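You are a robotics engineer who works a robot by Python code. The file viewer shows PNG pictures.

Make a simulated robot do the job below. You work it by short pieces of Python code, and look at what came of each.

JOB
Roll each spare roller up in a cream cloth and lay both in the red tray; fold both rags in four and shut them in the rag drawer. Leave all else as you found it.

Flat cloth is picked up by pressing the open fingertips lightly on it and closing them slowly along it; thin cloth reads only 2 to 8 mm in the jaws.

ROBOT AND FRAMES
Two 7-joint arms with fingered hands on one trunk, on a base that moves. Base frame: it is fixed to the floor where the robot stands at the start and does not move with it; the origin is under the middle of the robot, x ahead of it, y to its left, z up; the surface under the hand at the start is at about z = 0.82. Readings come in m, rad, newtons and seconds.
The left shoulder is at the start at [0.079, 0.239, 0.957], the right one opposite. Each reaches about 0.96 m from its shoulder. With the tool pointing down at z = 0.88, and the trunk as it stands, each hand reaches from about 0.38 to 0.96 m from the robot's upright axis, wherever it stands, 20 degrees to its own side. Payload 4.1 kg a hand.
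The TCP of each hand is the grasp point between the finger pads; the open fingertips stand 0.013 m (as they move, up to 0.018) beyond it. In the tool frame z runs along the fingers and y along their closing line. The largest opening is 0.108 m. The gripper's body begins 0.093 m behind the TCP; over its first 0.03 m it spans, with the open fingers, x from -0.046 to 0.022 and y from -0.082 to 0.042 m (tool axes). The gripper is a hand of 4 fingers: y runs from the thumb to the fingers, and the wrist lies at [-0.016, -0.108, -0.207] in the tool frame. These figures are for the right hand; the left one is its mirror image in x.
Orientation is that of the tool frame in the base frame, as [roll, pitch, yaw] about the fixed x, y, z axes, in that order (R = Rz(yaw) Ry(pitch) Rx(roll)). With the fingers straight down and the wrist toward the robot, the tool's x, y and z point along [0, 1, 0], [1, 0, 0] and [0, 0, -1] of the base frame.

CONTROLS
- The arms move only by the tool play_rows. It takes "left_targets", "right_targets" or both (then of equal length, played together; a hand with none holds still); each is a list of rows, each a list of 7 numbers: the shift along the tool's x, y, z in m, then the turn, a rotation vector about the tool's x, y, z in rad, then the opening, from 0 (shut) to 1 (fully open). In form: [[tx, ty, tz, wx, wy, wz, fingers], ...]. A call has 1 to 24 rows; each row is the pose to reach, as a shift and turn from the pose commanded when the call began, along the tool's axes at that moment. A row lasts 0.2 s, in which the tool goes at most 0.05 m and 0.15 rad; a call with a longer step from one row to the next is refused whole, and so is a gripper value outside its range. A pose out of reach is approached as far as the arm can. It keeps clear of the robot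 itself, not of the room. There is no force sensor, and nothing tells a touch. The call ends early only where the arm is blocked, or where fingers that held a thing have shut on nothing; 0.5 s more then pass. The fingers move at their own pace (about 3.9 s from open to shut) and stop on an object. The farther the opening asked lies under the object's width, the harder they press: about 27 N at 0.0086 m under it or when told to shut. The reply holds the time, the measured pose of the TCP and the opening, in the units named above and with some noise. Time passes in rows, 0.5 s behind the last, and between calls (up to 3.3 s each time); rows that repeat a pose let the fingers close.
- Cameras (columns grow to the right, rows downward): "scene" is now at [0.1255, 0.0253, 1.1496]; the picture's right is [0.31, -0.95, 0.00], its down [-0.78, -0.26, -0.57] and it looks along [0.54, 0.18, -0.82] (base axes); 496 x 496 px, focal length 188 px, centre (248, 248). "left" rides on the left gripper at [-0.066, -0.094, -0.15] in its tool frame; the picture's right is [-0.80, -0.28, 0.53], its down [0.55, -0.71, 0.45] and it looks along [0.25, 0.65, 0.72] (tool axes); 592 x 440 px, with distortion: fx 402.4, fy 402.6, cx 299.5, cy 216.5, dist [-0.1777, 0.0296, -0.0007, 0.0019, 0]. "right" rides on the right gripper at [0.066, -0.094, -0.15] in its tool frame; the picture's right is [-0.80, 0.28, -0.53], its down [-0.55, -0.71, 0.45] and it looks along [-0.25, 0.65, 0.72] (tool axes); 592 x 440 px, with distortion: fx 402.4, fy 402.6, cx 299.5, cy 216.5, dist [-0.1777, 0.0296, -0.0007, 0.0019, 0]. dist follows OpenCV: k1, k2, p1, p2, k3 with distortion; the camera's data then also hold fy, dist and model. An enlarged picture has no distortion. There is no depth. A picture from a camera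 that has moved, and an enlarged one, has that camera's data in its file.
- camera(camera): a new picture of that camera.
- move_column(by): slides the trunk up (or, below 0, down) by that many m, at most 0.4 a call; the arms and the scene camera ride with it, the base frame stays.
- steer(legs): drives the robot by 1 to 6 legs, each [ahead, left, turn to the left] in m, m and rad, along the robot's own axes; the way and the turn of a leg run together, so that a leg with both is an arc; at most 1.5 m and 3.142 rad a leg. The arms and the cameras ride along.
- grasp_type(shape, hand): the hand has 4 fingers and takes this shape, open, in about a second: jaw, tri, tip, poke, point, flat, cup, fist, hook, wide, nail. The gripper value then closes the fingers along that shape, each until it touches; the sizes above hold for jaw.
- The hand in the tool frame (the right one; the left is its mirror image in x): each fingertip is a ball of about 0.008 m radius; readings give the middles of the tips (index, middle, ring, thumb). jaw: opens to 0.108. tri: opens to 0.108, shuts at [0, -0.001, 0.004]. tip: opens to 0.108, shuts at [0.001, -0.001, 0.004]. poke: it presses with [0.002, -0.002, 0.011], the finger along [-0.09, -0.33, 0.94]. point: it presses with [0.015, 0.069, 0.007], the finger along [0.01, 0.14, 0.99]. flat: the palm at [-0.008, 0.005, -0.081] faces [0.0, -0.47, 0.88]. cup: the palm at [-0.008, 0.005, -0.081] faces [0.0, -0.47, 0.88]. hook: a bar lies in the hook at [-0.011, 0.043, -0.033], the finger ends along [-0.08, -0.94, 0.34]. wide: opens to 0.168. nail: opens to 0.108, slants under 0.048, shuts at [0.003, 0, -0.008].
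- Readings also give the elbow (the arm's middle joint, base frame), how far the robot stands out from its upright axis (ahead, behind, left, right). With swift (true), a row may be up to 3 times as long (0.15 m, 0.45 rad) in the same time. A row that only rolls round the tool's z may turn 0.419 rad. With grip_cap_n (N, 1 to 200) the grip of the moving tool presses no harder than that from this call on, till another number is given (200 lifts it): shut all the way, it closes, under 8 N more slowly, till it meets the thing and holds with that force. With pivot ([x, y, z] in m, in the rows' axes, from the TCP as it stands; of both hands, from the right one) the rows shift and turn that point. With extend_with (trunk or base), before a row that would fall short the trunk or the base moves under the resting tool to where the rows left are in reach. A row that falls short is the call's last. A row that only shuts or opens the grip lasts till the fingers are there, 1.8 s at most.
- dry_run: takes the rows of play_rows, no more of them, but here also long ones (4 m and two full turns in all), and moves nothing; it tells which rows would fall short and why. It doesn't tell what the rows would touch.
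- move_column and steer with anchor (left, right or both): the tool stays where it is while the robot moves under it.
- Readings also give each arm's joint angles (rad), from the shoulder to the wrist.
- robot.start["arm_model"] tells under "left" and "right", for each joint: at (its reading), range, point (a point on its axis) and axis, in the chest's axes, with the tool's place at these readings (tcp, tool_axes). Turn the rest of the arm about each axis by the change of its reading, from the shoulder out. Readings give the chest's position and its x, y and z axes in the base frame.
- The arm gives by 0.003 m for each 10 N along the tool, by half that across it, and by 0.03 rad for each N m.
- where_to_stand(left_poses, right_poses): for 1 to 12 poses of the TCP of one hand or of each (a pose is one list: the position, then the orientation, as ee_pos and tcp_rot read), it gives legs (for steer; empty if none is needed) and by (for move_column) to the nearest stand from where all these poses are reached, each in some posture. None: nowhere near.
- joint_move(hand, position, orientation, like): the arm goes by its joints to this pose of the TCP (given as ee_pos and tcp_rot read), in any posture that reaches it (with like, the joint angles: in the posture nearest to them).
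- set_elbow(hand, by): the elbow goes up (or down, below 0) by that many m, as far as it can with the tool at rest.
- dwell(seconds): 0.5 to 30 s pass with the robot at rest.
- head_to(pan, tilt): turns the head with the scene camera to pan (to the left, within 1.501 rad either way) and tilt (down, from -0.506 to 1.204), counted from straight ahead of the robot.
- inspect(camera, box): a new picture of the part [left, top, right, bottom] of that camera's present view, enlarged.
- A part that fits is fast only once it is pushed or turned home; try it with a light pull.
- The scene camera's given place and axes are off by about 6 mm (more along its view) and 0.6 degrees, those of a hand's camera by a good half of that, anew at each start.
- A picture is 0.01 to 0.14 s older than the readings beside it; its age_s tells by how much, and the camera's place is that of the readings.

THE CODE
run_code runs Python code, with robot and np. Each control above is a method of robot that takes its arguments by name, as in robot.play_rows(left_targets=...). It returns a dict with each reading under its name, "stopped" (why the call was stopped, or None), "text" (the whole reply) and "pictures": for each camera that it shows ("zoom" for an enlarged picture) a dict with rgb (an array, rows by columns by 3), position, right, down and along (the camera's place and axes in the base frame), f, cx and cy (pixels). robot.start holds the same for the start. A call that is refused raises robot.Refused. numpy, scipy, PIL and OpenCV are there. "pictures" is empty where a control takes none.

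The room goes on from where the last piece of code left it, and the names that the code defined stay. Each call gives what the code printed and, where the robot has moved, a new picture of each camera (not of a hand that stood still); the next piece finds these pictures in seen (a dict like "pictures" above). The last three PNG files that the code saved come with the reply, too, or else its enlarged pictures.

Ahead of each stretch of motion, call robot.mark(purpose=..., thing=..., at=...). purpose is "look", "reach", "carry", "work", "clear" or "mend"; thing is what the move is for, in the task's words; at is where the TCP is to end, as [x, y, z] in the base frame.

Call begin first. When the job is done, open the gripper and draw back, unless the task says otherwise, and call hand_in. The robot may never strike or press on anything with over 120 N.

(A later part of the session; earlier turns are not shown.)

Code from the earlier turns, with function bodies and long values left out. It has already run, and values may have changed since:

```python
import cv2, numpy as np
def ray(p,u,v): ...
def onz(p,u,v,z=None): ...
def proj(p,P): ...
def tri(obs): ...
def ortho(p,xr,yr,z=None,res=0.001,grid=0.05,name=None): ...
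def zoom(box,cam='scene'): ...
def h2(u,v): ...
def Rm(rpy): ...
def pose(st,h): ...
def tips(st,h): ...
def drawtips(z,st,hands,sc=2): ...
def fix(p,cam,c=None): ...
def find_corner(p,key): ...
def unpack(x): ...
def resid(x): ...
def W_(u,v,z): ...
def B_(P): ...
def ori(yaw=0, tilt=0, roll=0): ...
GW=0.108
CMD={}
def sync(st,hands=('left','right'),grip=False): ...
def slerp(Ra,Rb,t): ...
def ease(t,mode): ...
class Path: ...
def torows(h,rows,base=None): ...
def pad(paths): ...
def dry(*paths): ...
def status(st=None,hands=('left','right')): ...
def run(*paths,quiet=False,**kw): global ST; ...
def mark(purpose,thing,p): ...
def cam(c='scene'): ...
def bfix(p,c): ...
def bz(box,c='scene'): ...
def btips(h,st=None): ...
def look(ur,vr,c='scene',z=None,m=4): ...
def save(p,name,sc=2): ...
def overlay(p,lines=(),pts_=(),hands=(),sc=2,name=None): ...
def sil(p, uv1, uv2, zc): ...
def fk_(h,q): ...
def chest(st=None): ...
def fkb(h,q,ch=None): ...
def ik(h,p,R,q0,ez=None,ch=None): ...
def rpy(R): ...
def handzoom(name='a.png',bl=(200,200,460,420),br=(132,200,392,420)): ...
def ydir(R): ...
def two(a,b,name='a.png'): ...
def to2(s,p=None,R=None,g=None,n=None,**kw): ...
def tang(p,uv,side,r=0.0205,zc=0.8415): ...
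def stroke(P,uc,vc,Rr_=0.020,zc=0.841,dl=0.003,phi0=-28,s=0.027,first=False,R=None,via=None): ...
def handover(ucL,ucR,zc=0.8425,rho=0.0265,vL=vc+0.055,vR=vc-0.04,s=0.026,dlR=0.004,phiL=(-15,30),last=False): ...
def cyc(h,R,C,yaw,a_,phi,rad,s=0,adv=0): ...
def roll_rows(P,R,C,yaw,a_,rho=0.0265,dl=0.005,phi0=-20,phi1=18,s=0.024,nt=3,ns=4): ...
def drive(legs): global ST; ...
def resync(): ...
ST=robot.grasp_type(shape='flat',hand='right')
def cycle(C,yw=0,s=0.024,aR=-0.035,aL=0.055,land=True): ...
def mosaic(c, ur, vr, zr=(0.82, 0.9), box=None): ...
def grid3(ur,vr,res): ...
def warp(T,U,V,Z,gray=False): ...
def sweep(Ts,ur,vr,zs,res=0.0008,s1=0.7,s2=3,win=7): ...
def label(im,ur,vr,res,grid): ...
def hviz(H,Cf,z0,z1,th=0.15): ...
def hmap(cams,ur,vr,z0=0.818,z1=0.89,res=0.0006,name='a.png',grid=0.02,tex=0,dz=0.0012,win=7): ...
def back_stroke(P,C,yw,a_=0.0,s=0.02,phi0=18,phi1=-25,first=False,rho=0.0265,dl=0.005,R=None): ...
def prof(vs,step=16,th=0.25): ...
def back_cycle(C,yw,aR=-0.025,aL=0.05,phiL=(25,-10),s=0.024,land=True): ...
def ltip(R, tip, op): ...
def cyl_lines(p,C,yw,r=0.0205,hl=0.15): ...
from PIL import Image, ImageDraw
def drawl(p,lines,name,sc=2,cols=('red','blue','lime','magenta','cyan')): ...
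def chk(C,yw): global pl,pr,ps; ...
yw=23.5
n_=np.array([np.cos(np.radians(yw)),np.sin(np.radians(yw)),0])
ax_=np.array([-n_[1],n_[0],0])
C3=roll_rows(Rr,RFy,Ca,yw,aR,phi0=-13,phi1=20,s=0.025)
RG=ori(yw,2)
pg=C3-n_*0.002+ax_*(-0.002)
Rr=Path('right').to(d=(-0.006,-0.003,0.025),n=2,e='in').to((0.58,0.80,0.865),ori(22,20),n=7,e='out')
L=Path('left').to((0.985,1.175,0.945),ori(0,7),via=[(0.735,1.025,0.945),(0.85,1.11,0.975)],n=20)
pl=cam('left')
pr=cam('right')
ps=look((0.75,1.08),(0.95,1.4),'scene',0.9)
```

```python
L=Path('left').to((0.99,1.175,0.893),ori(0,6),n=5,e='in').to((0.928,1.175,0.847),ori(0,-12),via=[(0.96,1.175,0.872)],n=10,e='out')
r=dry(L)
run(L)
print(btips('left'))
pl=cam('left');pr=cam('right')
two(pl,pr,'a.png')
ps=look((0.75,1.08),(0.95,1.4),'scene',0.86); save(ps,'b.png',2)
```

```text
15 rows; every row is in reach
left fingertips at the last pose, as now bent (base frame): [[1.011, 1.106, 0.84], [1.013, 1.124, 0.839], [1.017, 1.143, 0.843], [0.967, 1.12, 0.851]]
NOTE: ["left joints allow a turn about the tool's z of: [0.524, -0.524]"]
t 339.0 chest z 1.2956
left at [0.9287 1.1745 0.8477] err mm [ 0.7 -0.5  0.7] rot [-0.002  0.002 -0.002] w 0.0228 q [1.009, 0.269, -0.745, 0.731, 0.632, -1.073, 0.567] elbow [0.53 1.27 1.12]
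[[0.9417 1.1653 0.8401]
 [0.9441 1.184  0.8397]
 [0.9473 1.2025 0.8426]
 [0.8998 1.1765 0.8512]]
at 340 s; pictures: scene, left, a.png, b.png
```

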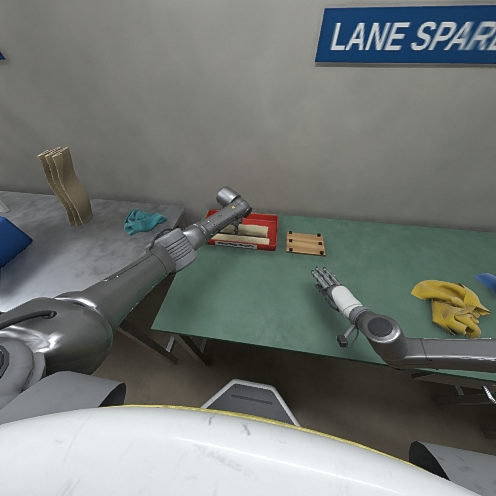

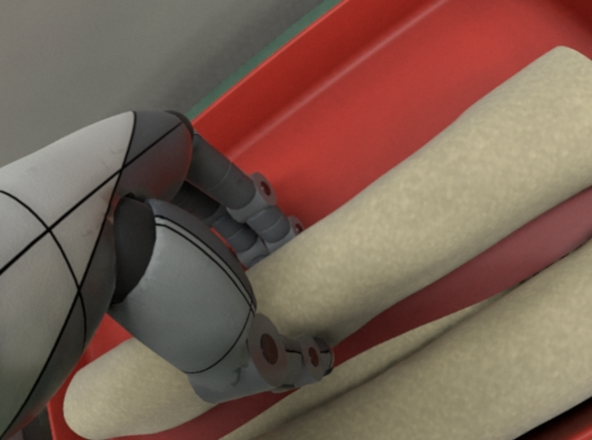

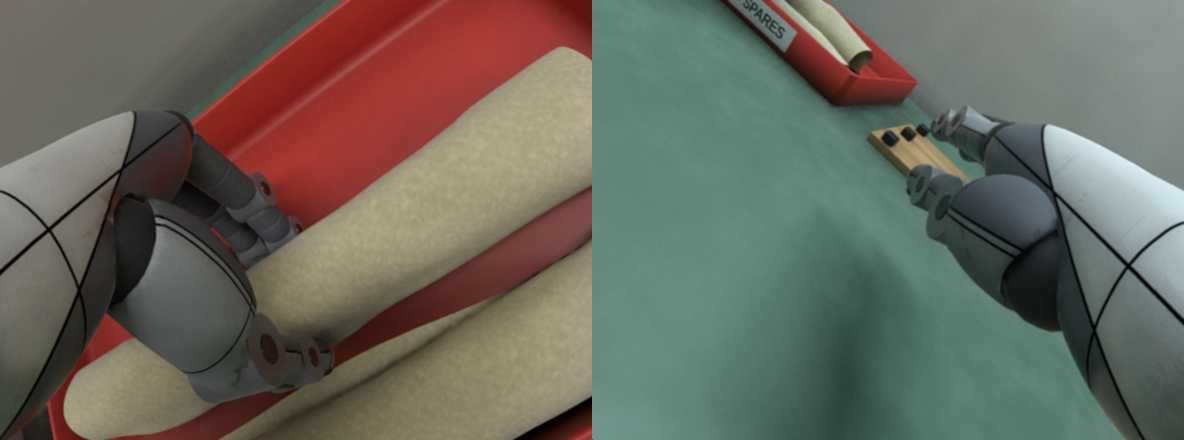

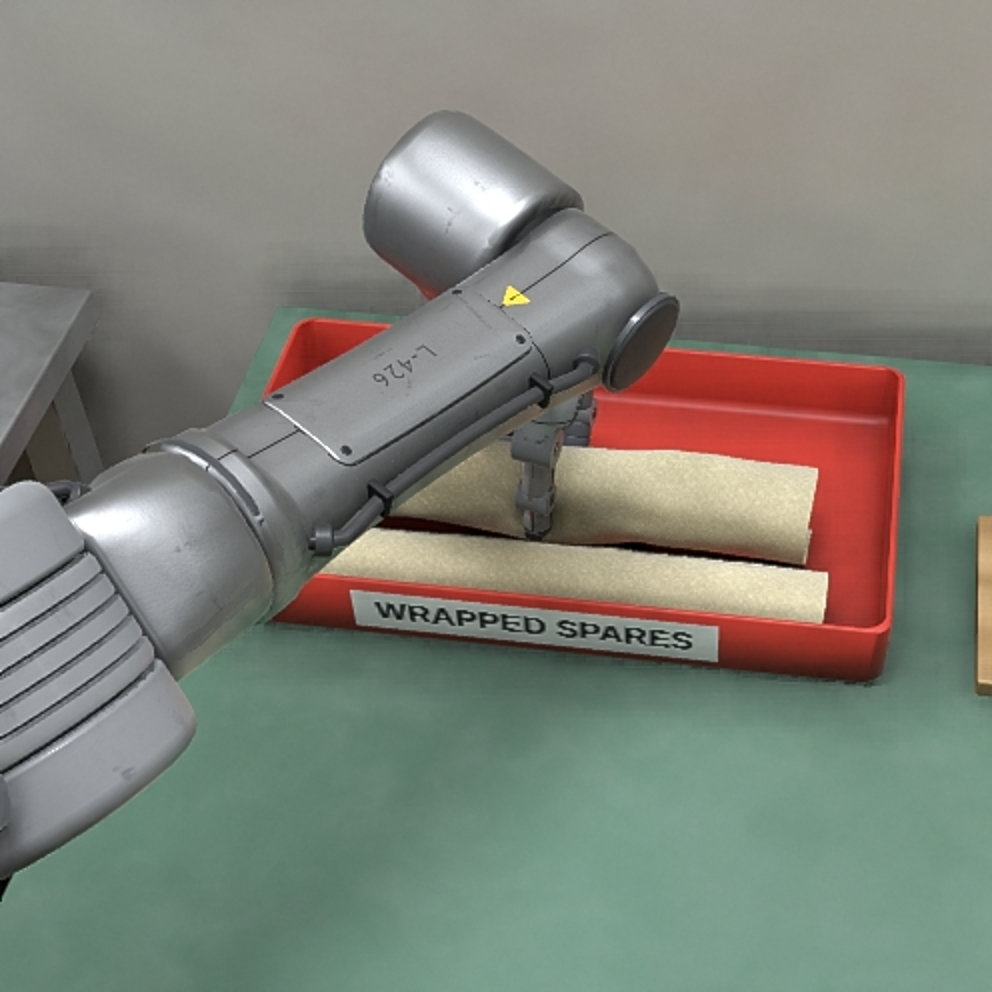

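```python
L=Path('left').to((0.928,1.175,0.8432),ori(0,-12),n=2)
run(L,quiet=True)
mark('clear','second wrapped roller',(0.90,1.175,0.93))
L=Path('left').to((0.931,1.175,0.8432),ori(0,-12),0.056/GW,n=6,e='lin').hold(2)
run(L)
print(btips('left'))
pl0=cam('left')
L=Path('left').to((0.931,1.175,0.90),ori(0,-9),n=5,e='in').to((0.80,1.20,0.95),ori(-5,4),n=7,e='out')
run(L)
pl=cam('left');pr=cam('right')
two(pl0,pl,'a.png')
ps=look((0.75,1.08),(0.95,1.4),'scene',0.86); save(ps,'b.png',2)
```

```text
NOTE: ["left joints allow a turn about the tool's z of: [0.524, -0.524]"]
NOTE: ["left joints allow a turn about the tool's z of: [0.349, -0.524]"]
t 344.4 chest z 1.2956
left at [0.9297 1.1741 0.8454] err mm [-1.3 -0.9  2.2] rot [-0.004 -0.004 -0.003] w 0.0554 q [1.014, 0.26, -0.747, 0.705, 0.634, -1.054, 0.56] elbow [0.53 1.27 1.12]
[[0.9639 1.1648 0.8335]
 [0.9648 1.1829 0.8339]
 [0.965  1.2011 0.838 ]
 [0.8948 1.1777 0.8497]]
NOTE: ["left joints allow a turn about the tool's z of: [3.84, -2.094]"]
t 347.8 chest z 1.2951
left at [0.7989 1.2002 0.9503] err mm [-1.1  0.2  0.3] rot [-0.002  0.002  0.001] w 0.0558 q [0.604, 0.611, -0.674, 1.84, 0.358, -1.353, 0.836] elbow [0.42 1.43 1.05]
at 348 s; pictures: scene, left, a.png, b.png
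```

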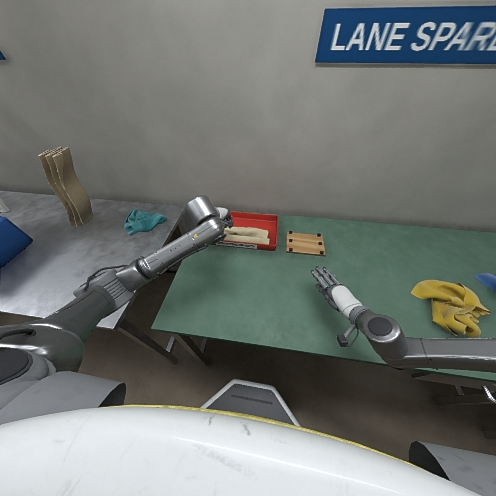

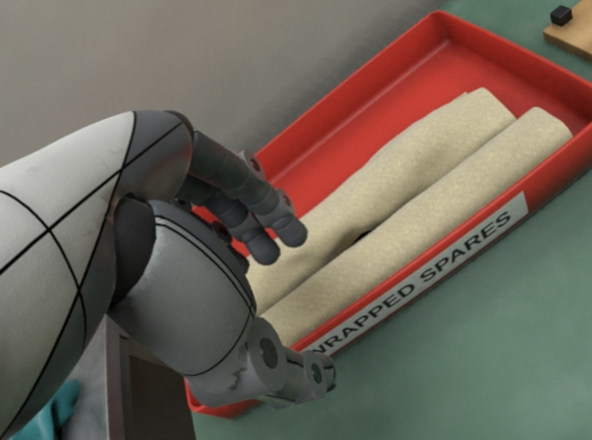

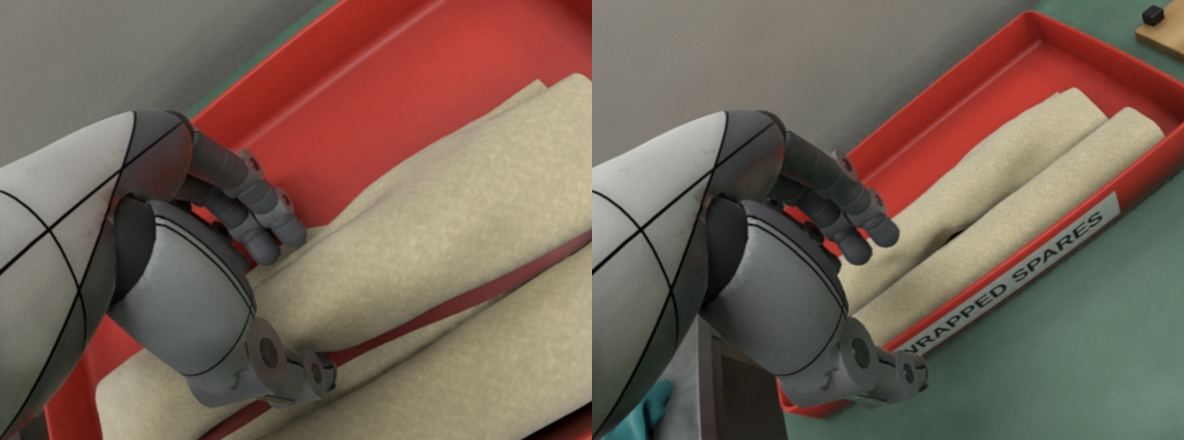

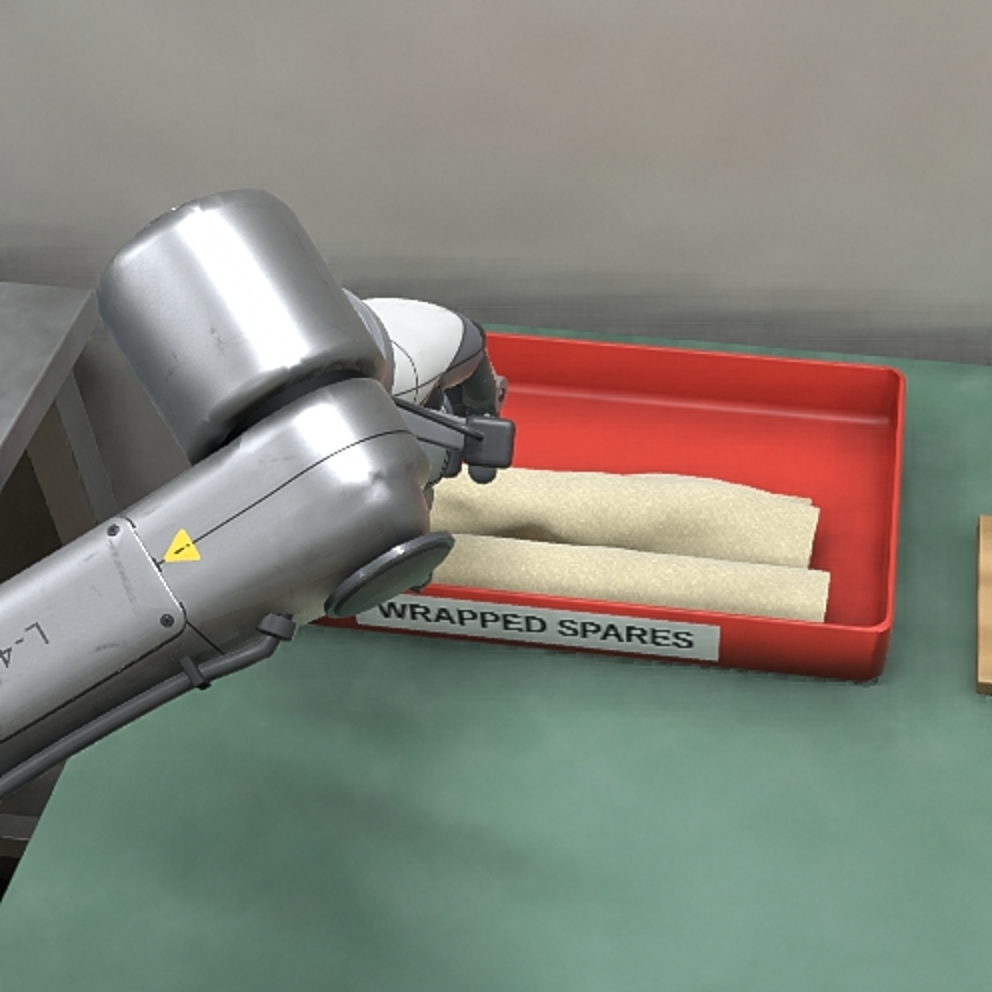

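```python
a=bz((250,40,592,300),'left'); save(a,'a.png',2)
b=bz((130,0,330,130),'right'); save(b,'b.png',2)
U,V,H,Cf,Ts=hmap(['scene','left'],(0.82,1.0),(0.98,1.25),z0=0.82,z1=0.89,name='c.png')
```

```text
at 348 s; pictures: a.png, b.png, c.png
```

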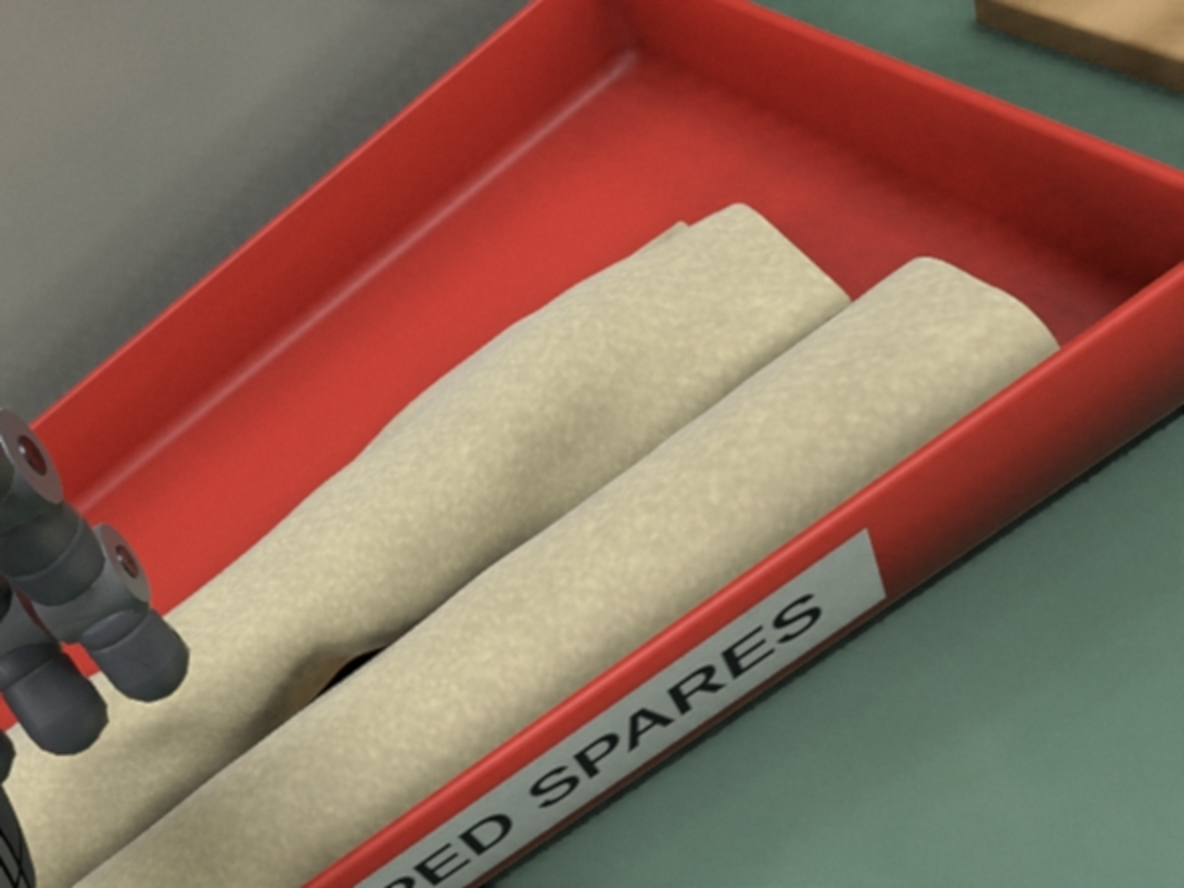

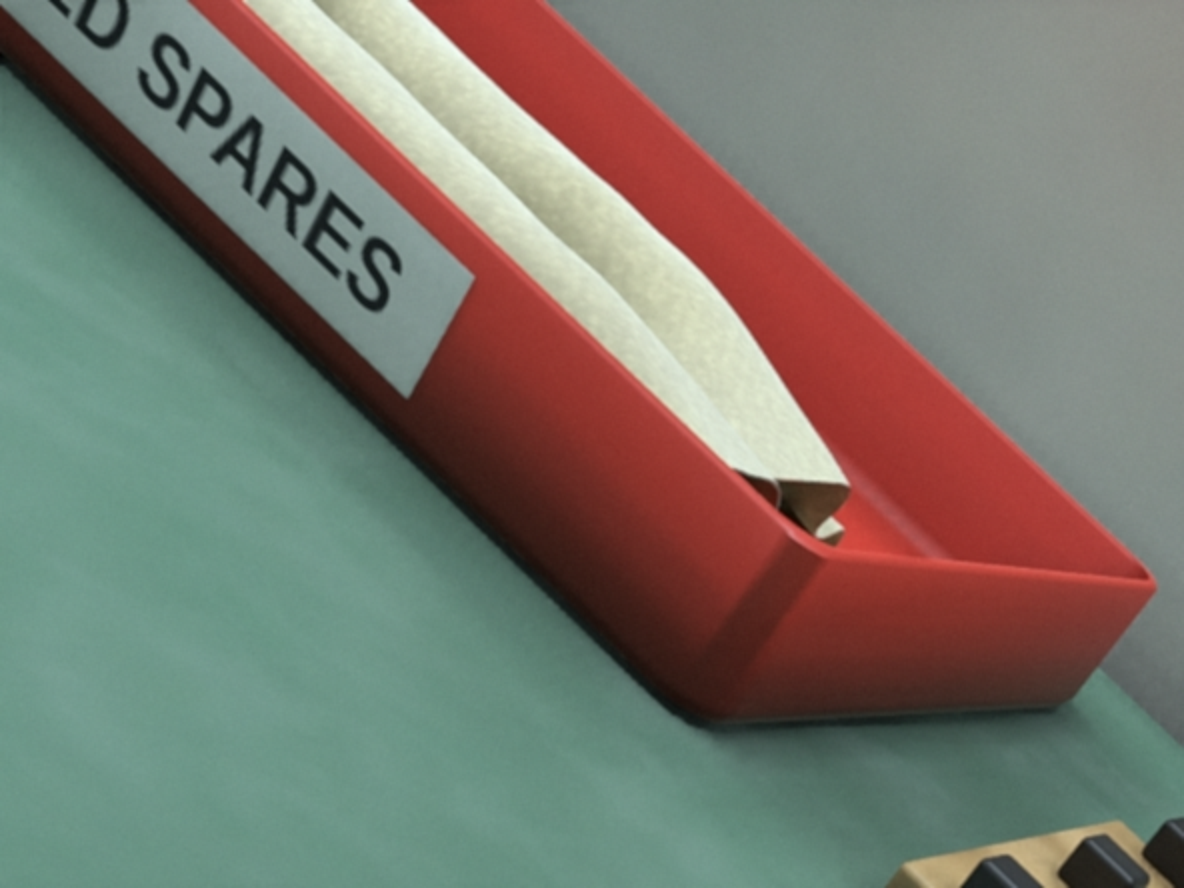

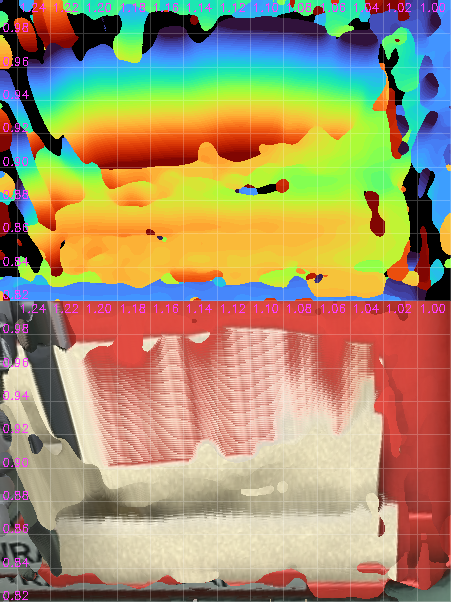

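```python
a=bz((310,200,410,275),'left'); im=np.asarray(a['rgb']).astype(float); im=(255*(im/255)**0.55).astype(np.uint8); Image.fromarray(im).resize((1184,880),Image.LANCZOS).save('a.png')
b=look((0.85,0.97),(1.0,1.2),'scene',0.86); save(b,'b.png',2)
```

```text
at 348 s; pictures: a.png, b.png
```

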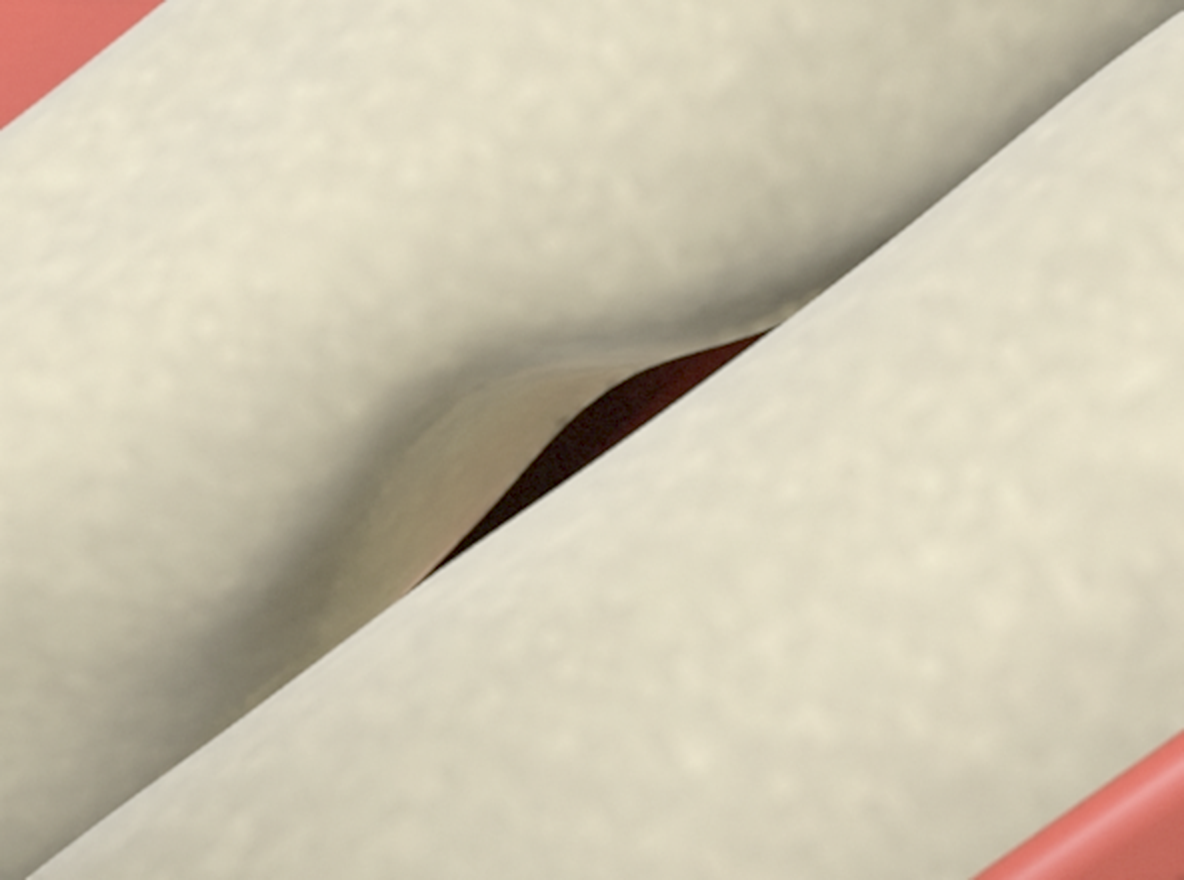

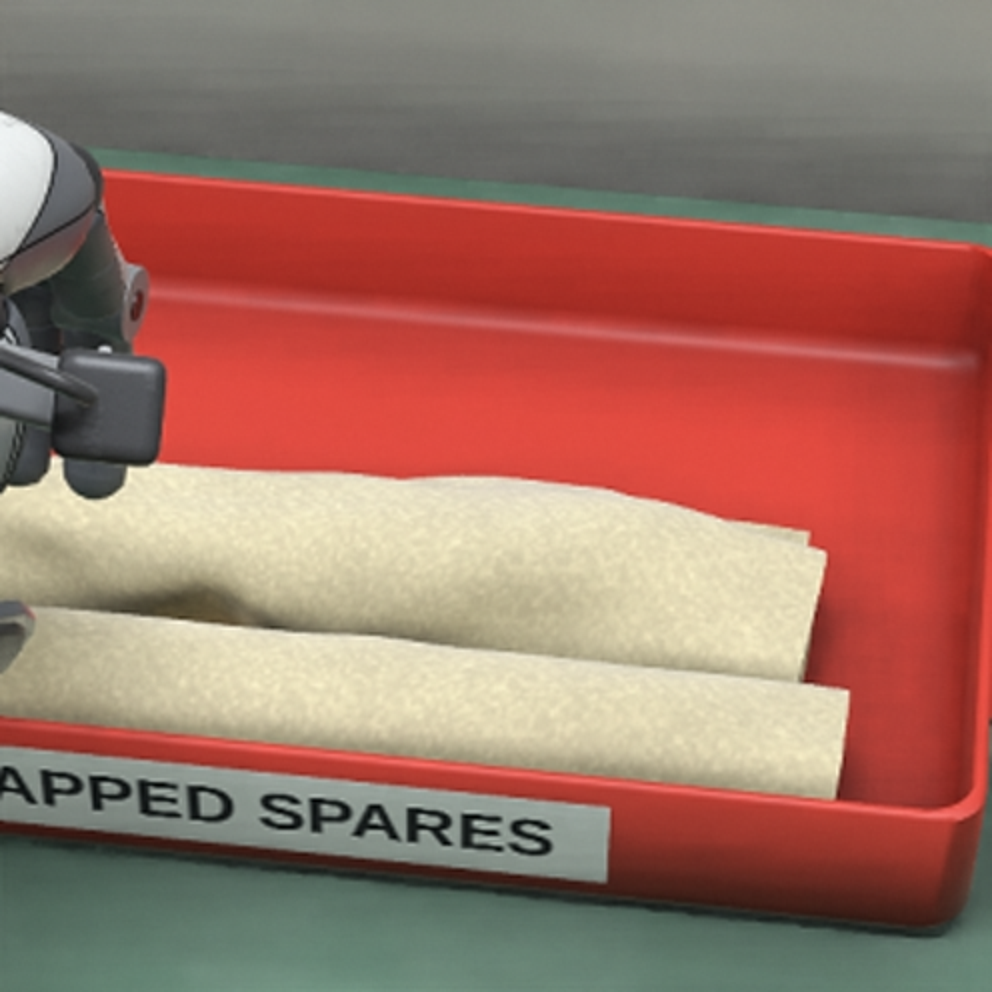

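```python
y0=look((0.48,0.82),(0.16,0.5),'scene',0.85); save(y0,'a.png',2)
b0=look((0.52,0.86),(-0.1,0.2),'scene',0.85); save(b0,'b.png',2)
print(ST['text'][:3000] if 'text' in ST else ST.keys())
```

```text
t: 347.8
left_ee_pos: [0.8706, 1.1493, 0.9503]
left_tcp_rot: [3.074, 0.002, 1.424]
left_grip_width: 0.0558
left_shape: jaw
left_fingertips: [[-0.0091, 0.036, 0.0047], [0.009, 0.0367, 0.0041], [0.0272, 0.036, -0.0001], [0.0035, -0.035, 0.0029]]
left_joint angles: [0.604, 0.611, -0.674, 1.84, 0.358, -1.353, 0.836]
left_elbow: [0.51, 1.405, 1.05]
right_ee_pos: [0.6275, 0.7632, 0.8664]
right_tcp_rot: [2.794, 0.002, 1.891]
right_grip_width: 0.0
right_shape: flat
right_fingertips: [[0.0125, 0.1035, -0.0271], [-0.0115, 0.1146, -0.0197], [-0.0342, 0.105, -0.0256], [0.0143, 0.0536, -0.0299]]
right_joint angles: [0.794, 1.222, -1.843, 2.133, -0.705, -0.86, 2.044]
right_elbow: [0.386, 0.427, 1.209]
left joints allow a turn about the tool's z of: [3.84, -2.094]
trunk travel left (down, up): [-0.802, 0.138]
robot x, y, heading: [0.1651, 1.0126, -0.076]
stands out: [0.76, 0.29, 0.5, 0.65]
chest position: [0.1712, 1.0095, 1.2951]
chest axes: [[0.9973, -0.0732, -0.0035], [0.0732, 0.9973, 0.0006], [0.0035, -0.0008, 1.0]]
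head pan, tilt: [0.15, 0.85]
at 348 s; pictures: a.png, b.png
```

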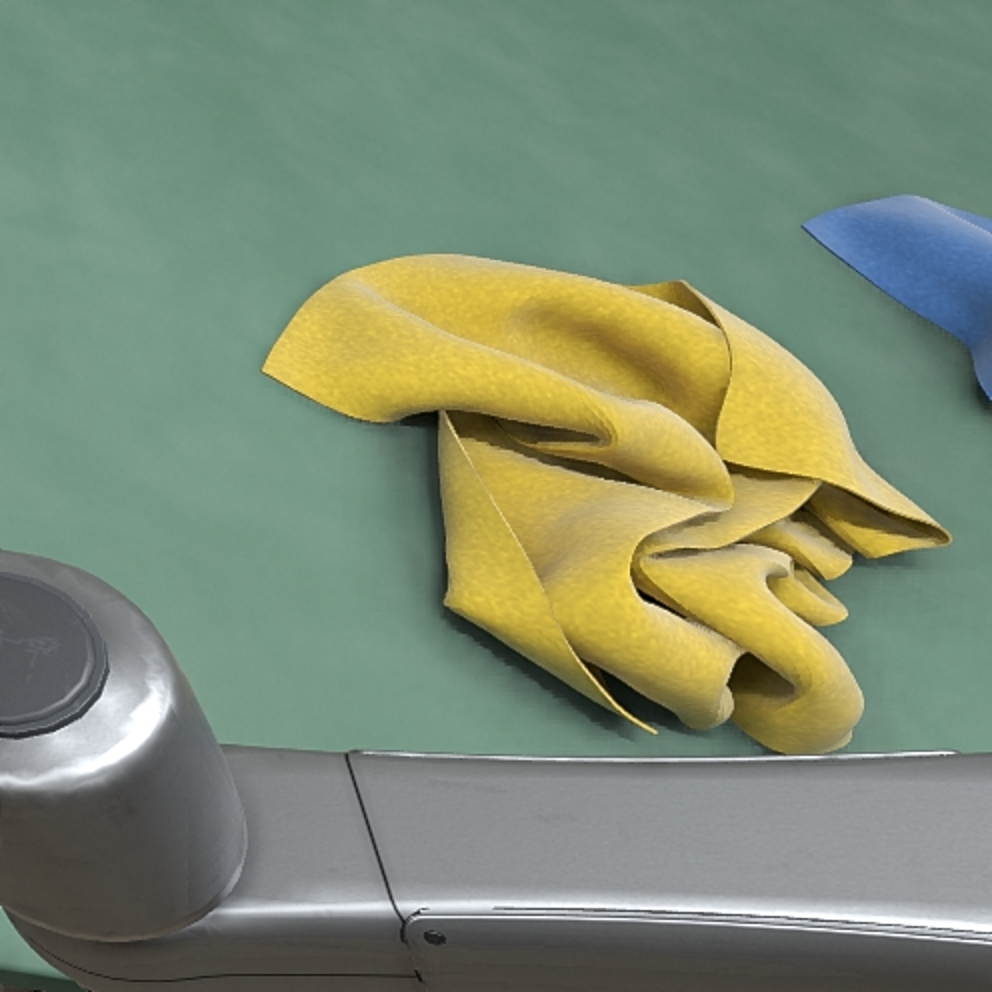

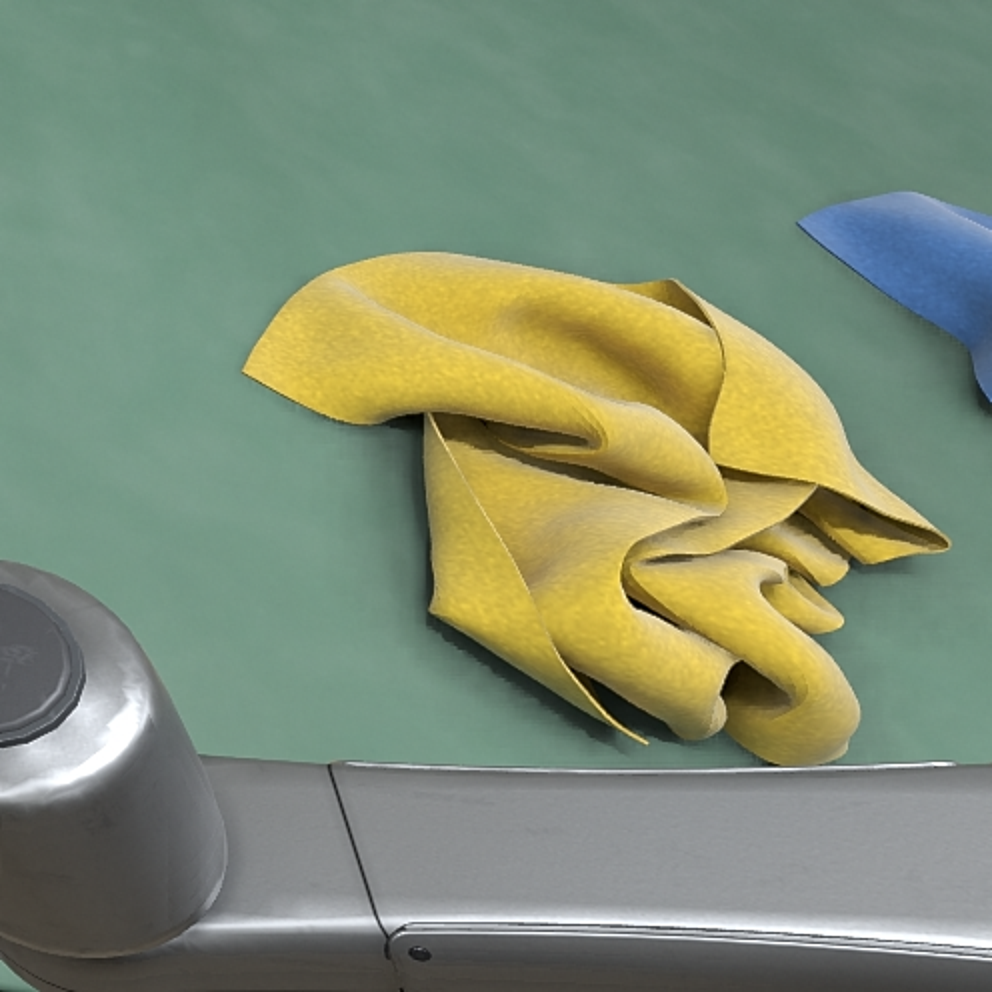

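```python
Ty0=mosaic('scene',(0.48,0.82),(0.16,0.5),(0.82,0.9))
mark('reach','yellow rag',(0.56,0.67,0.98))
L=Path('left').to((0.56,1.28,0.98),ori(-12,8),0.06/GW,n=9)
Rr=Path('right').to((0.56,0.76,0.98),ori(12,8),n=9)
run(L,Rr)
r=robot.grasp_type(shape='jaw',hand='right'); ST=r; CMD['right']=(*CMD['right'][:2],1.0)
drive([[0.008,-0.62,0.012]])
resync()
status()
print(chest())
p=cam('scene'); save(p,'a.png',2)
y1=look((0.48,0.82),(0.16,0.5),'scene',0.85); save(y1,'b.png',2)
b1=look((0.52,0.86),(-0.12,0.2),'scene',0.85); save(b1,'c.png',2)
```

```text
NOTE: ["left hand out of reach, approached as far as the arm can: row 9 (row 9: the arm would meet the robot's body; short by 0.015 m and 0.0 rad)", "left joints allow a turn about the tool's z of: [4.712, 0.0]", "right joints allow a turn about the tool's z of: [0.0, -5.934]"]
t 351.0 chest z 1.296
left at [0.5728 1.2755 0.9792] err mm [12.8 -4.5 -0.8] rot [0.003 0.003 0.006] w 0.0595 q [0.094, -0.145, 0.112, 2.517, 0.077, -1.834, -0.274] elbow [0.24 1.2  0.92]
right at [0.5595 0.7598 0.9812] err mm [-0.5 -0.2  1.2] rot [-0.004  0.001 -0.002] w 0.0 q [1.239, 1.457, -2.094, 2.517, -0.175, -0.976, 1.895] elbow [0.35 0.44 1.34]
None 356.0 [0.1044 0.3917 0.    ] -0.072 [0.1097 0.3893 1.2959]
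left at [0.5739 0.6484 0.9793] err mm [13.6 -4.3 -0.7] rot [0.004 0.002 0.005] w 0.0595 q [0.094, -0.145, 0.11, 2.515, 0.075, -1.836, -0.274] elbow [0.24 0.58 0.92]
right at [0.5624 0.133  0.9804] err mm [0.  0.3 0.4] rot [-0.002  0.002 -0.002] w 0.104 q [1.237, 1.456, -2.094, 2.515, -0.175, -0.976, 1.895] elbow [ 0.36 -0.19  1.34]
left at [0.5739 0.6484 0.9793] err mm [0.  0.  0.7] rot [0. 0. 0.] w 0.0595 q [0.094, -0.145, 0.11, 2.515, 0.075, -1.836, -0.274] elbow [0.24 0.58 0.92]
right at [0.5624 0.133  0.9804] err mm [0.  0.  0.7] rot [0. 0. 0.] w 0.104 q [1.237, 1.456, -2.094, 2.515, -0.175, -0.976, 1.895] elbow [ 0.36 -0.19  1.34]
(array([0.1097, 0.3893, 1.2959]), array([[ 1.    ,  0.009 ,  0.0025],
       [-0.009 ,  1.    , -0.0018],
       [-0.0026,  0.0017,  1.    ]]))
at 356 s; pictures: scene, right, left, a.png, b.png, c.png
```

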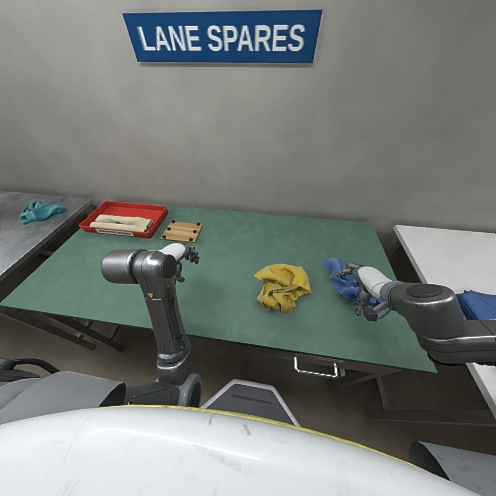

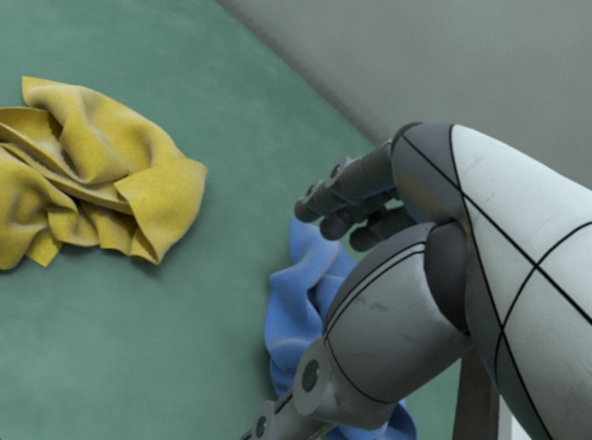

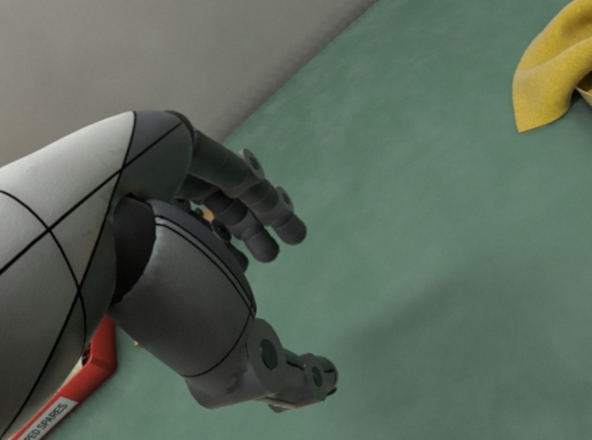

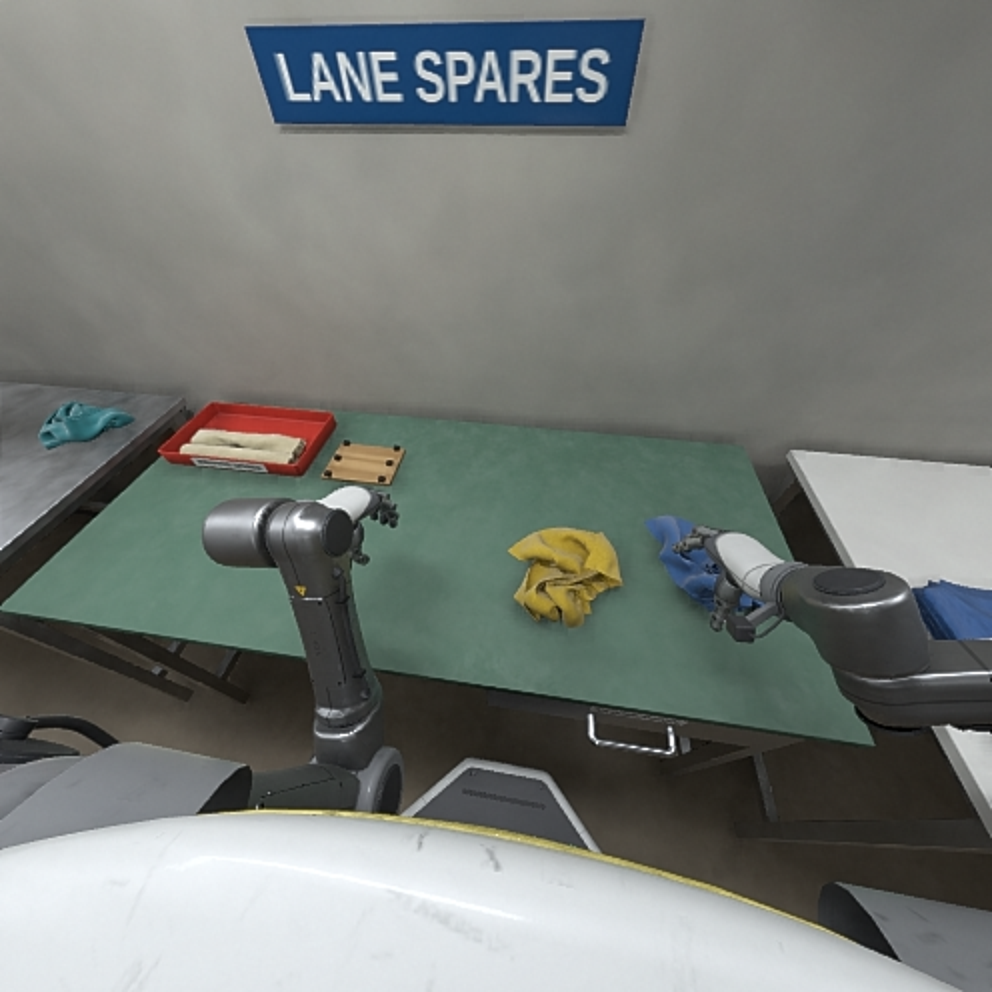

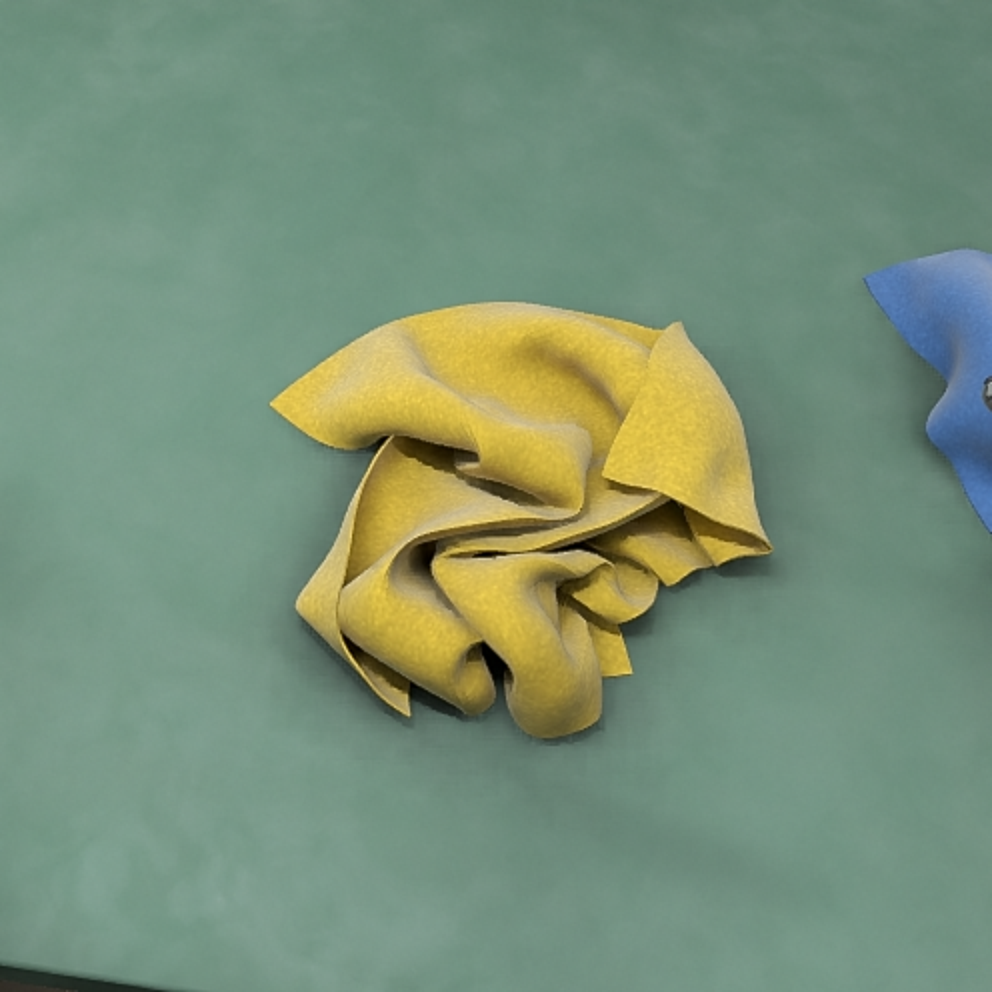

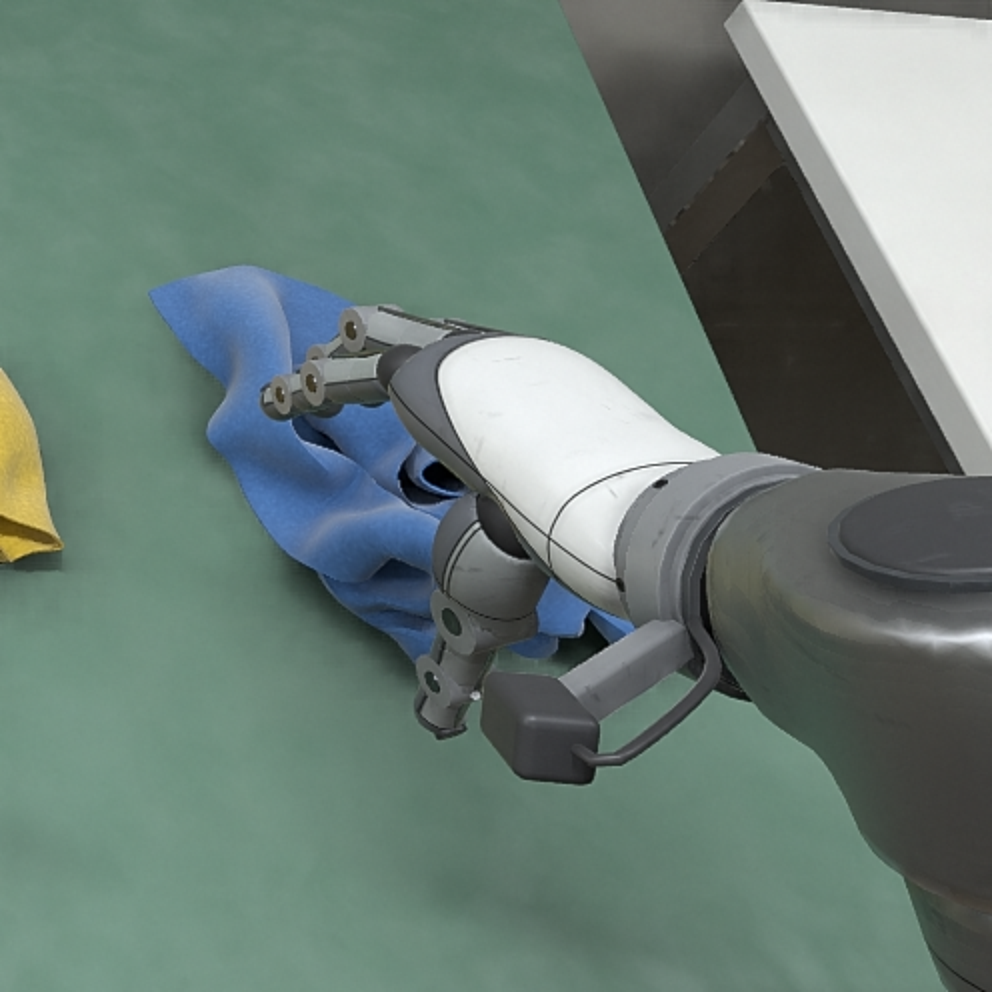

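```python
pr=cam('right');pl=cam('left')
print('A',tri([(y0,*h2(263,370)),(y1,*h2(272,405)),(pr,23,77)]))
print('B',tri([(y0,*h2(717,457)),(y1,*h2(603,477)),(pr,114,183)]))
print('C',tri([(y1,*h2(632,675)),(pr,46,266)]))
print('D',tri([(y0,*h2(655,732)),(y1,*h2(410,716))]))
y2=look((0.53,0.78),(0.2,0.46),'scene',0.85); save(y2,'a.png',2)
a=bz((0,50,300,290),'right'); save(a,'b.png',2)
U,V,H,Cf,Ts=hmap(['scene','right'],(0.5,0.8),(0.18,0.48),z0=0.818,z1=0.90,name='c.png',res=0.0005)
```

```text
A (array([0.6851, 0.4353, 0.8224]), [0.0011102557519988997, 0.0005949989623066388, 0.0005693270578656485])
B (array([0.6533, 0.2785, 0.8452]), [0.001097498897831893, 0.0008077393959796182, 0.00033952077787337406])
C (array([0.5686, 0.2631, 0.8234]), [0.0003933547403391978, 0.0003933547403392363])
D (array([0.5329, 0.3581, 0.8327]), [0.000684102354210896, 0.0006841023542106916])
at 356 s; pictures: a.png, b.png, c.png
```

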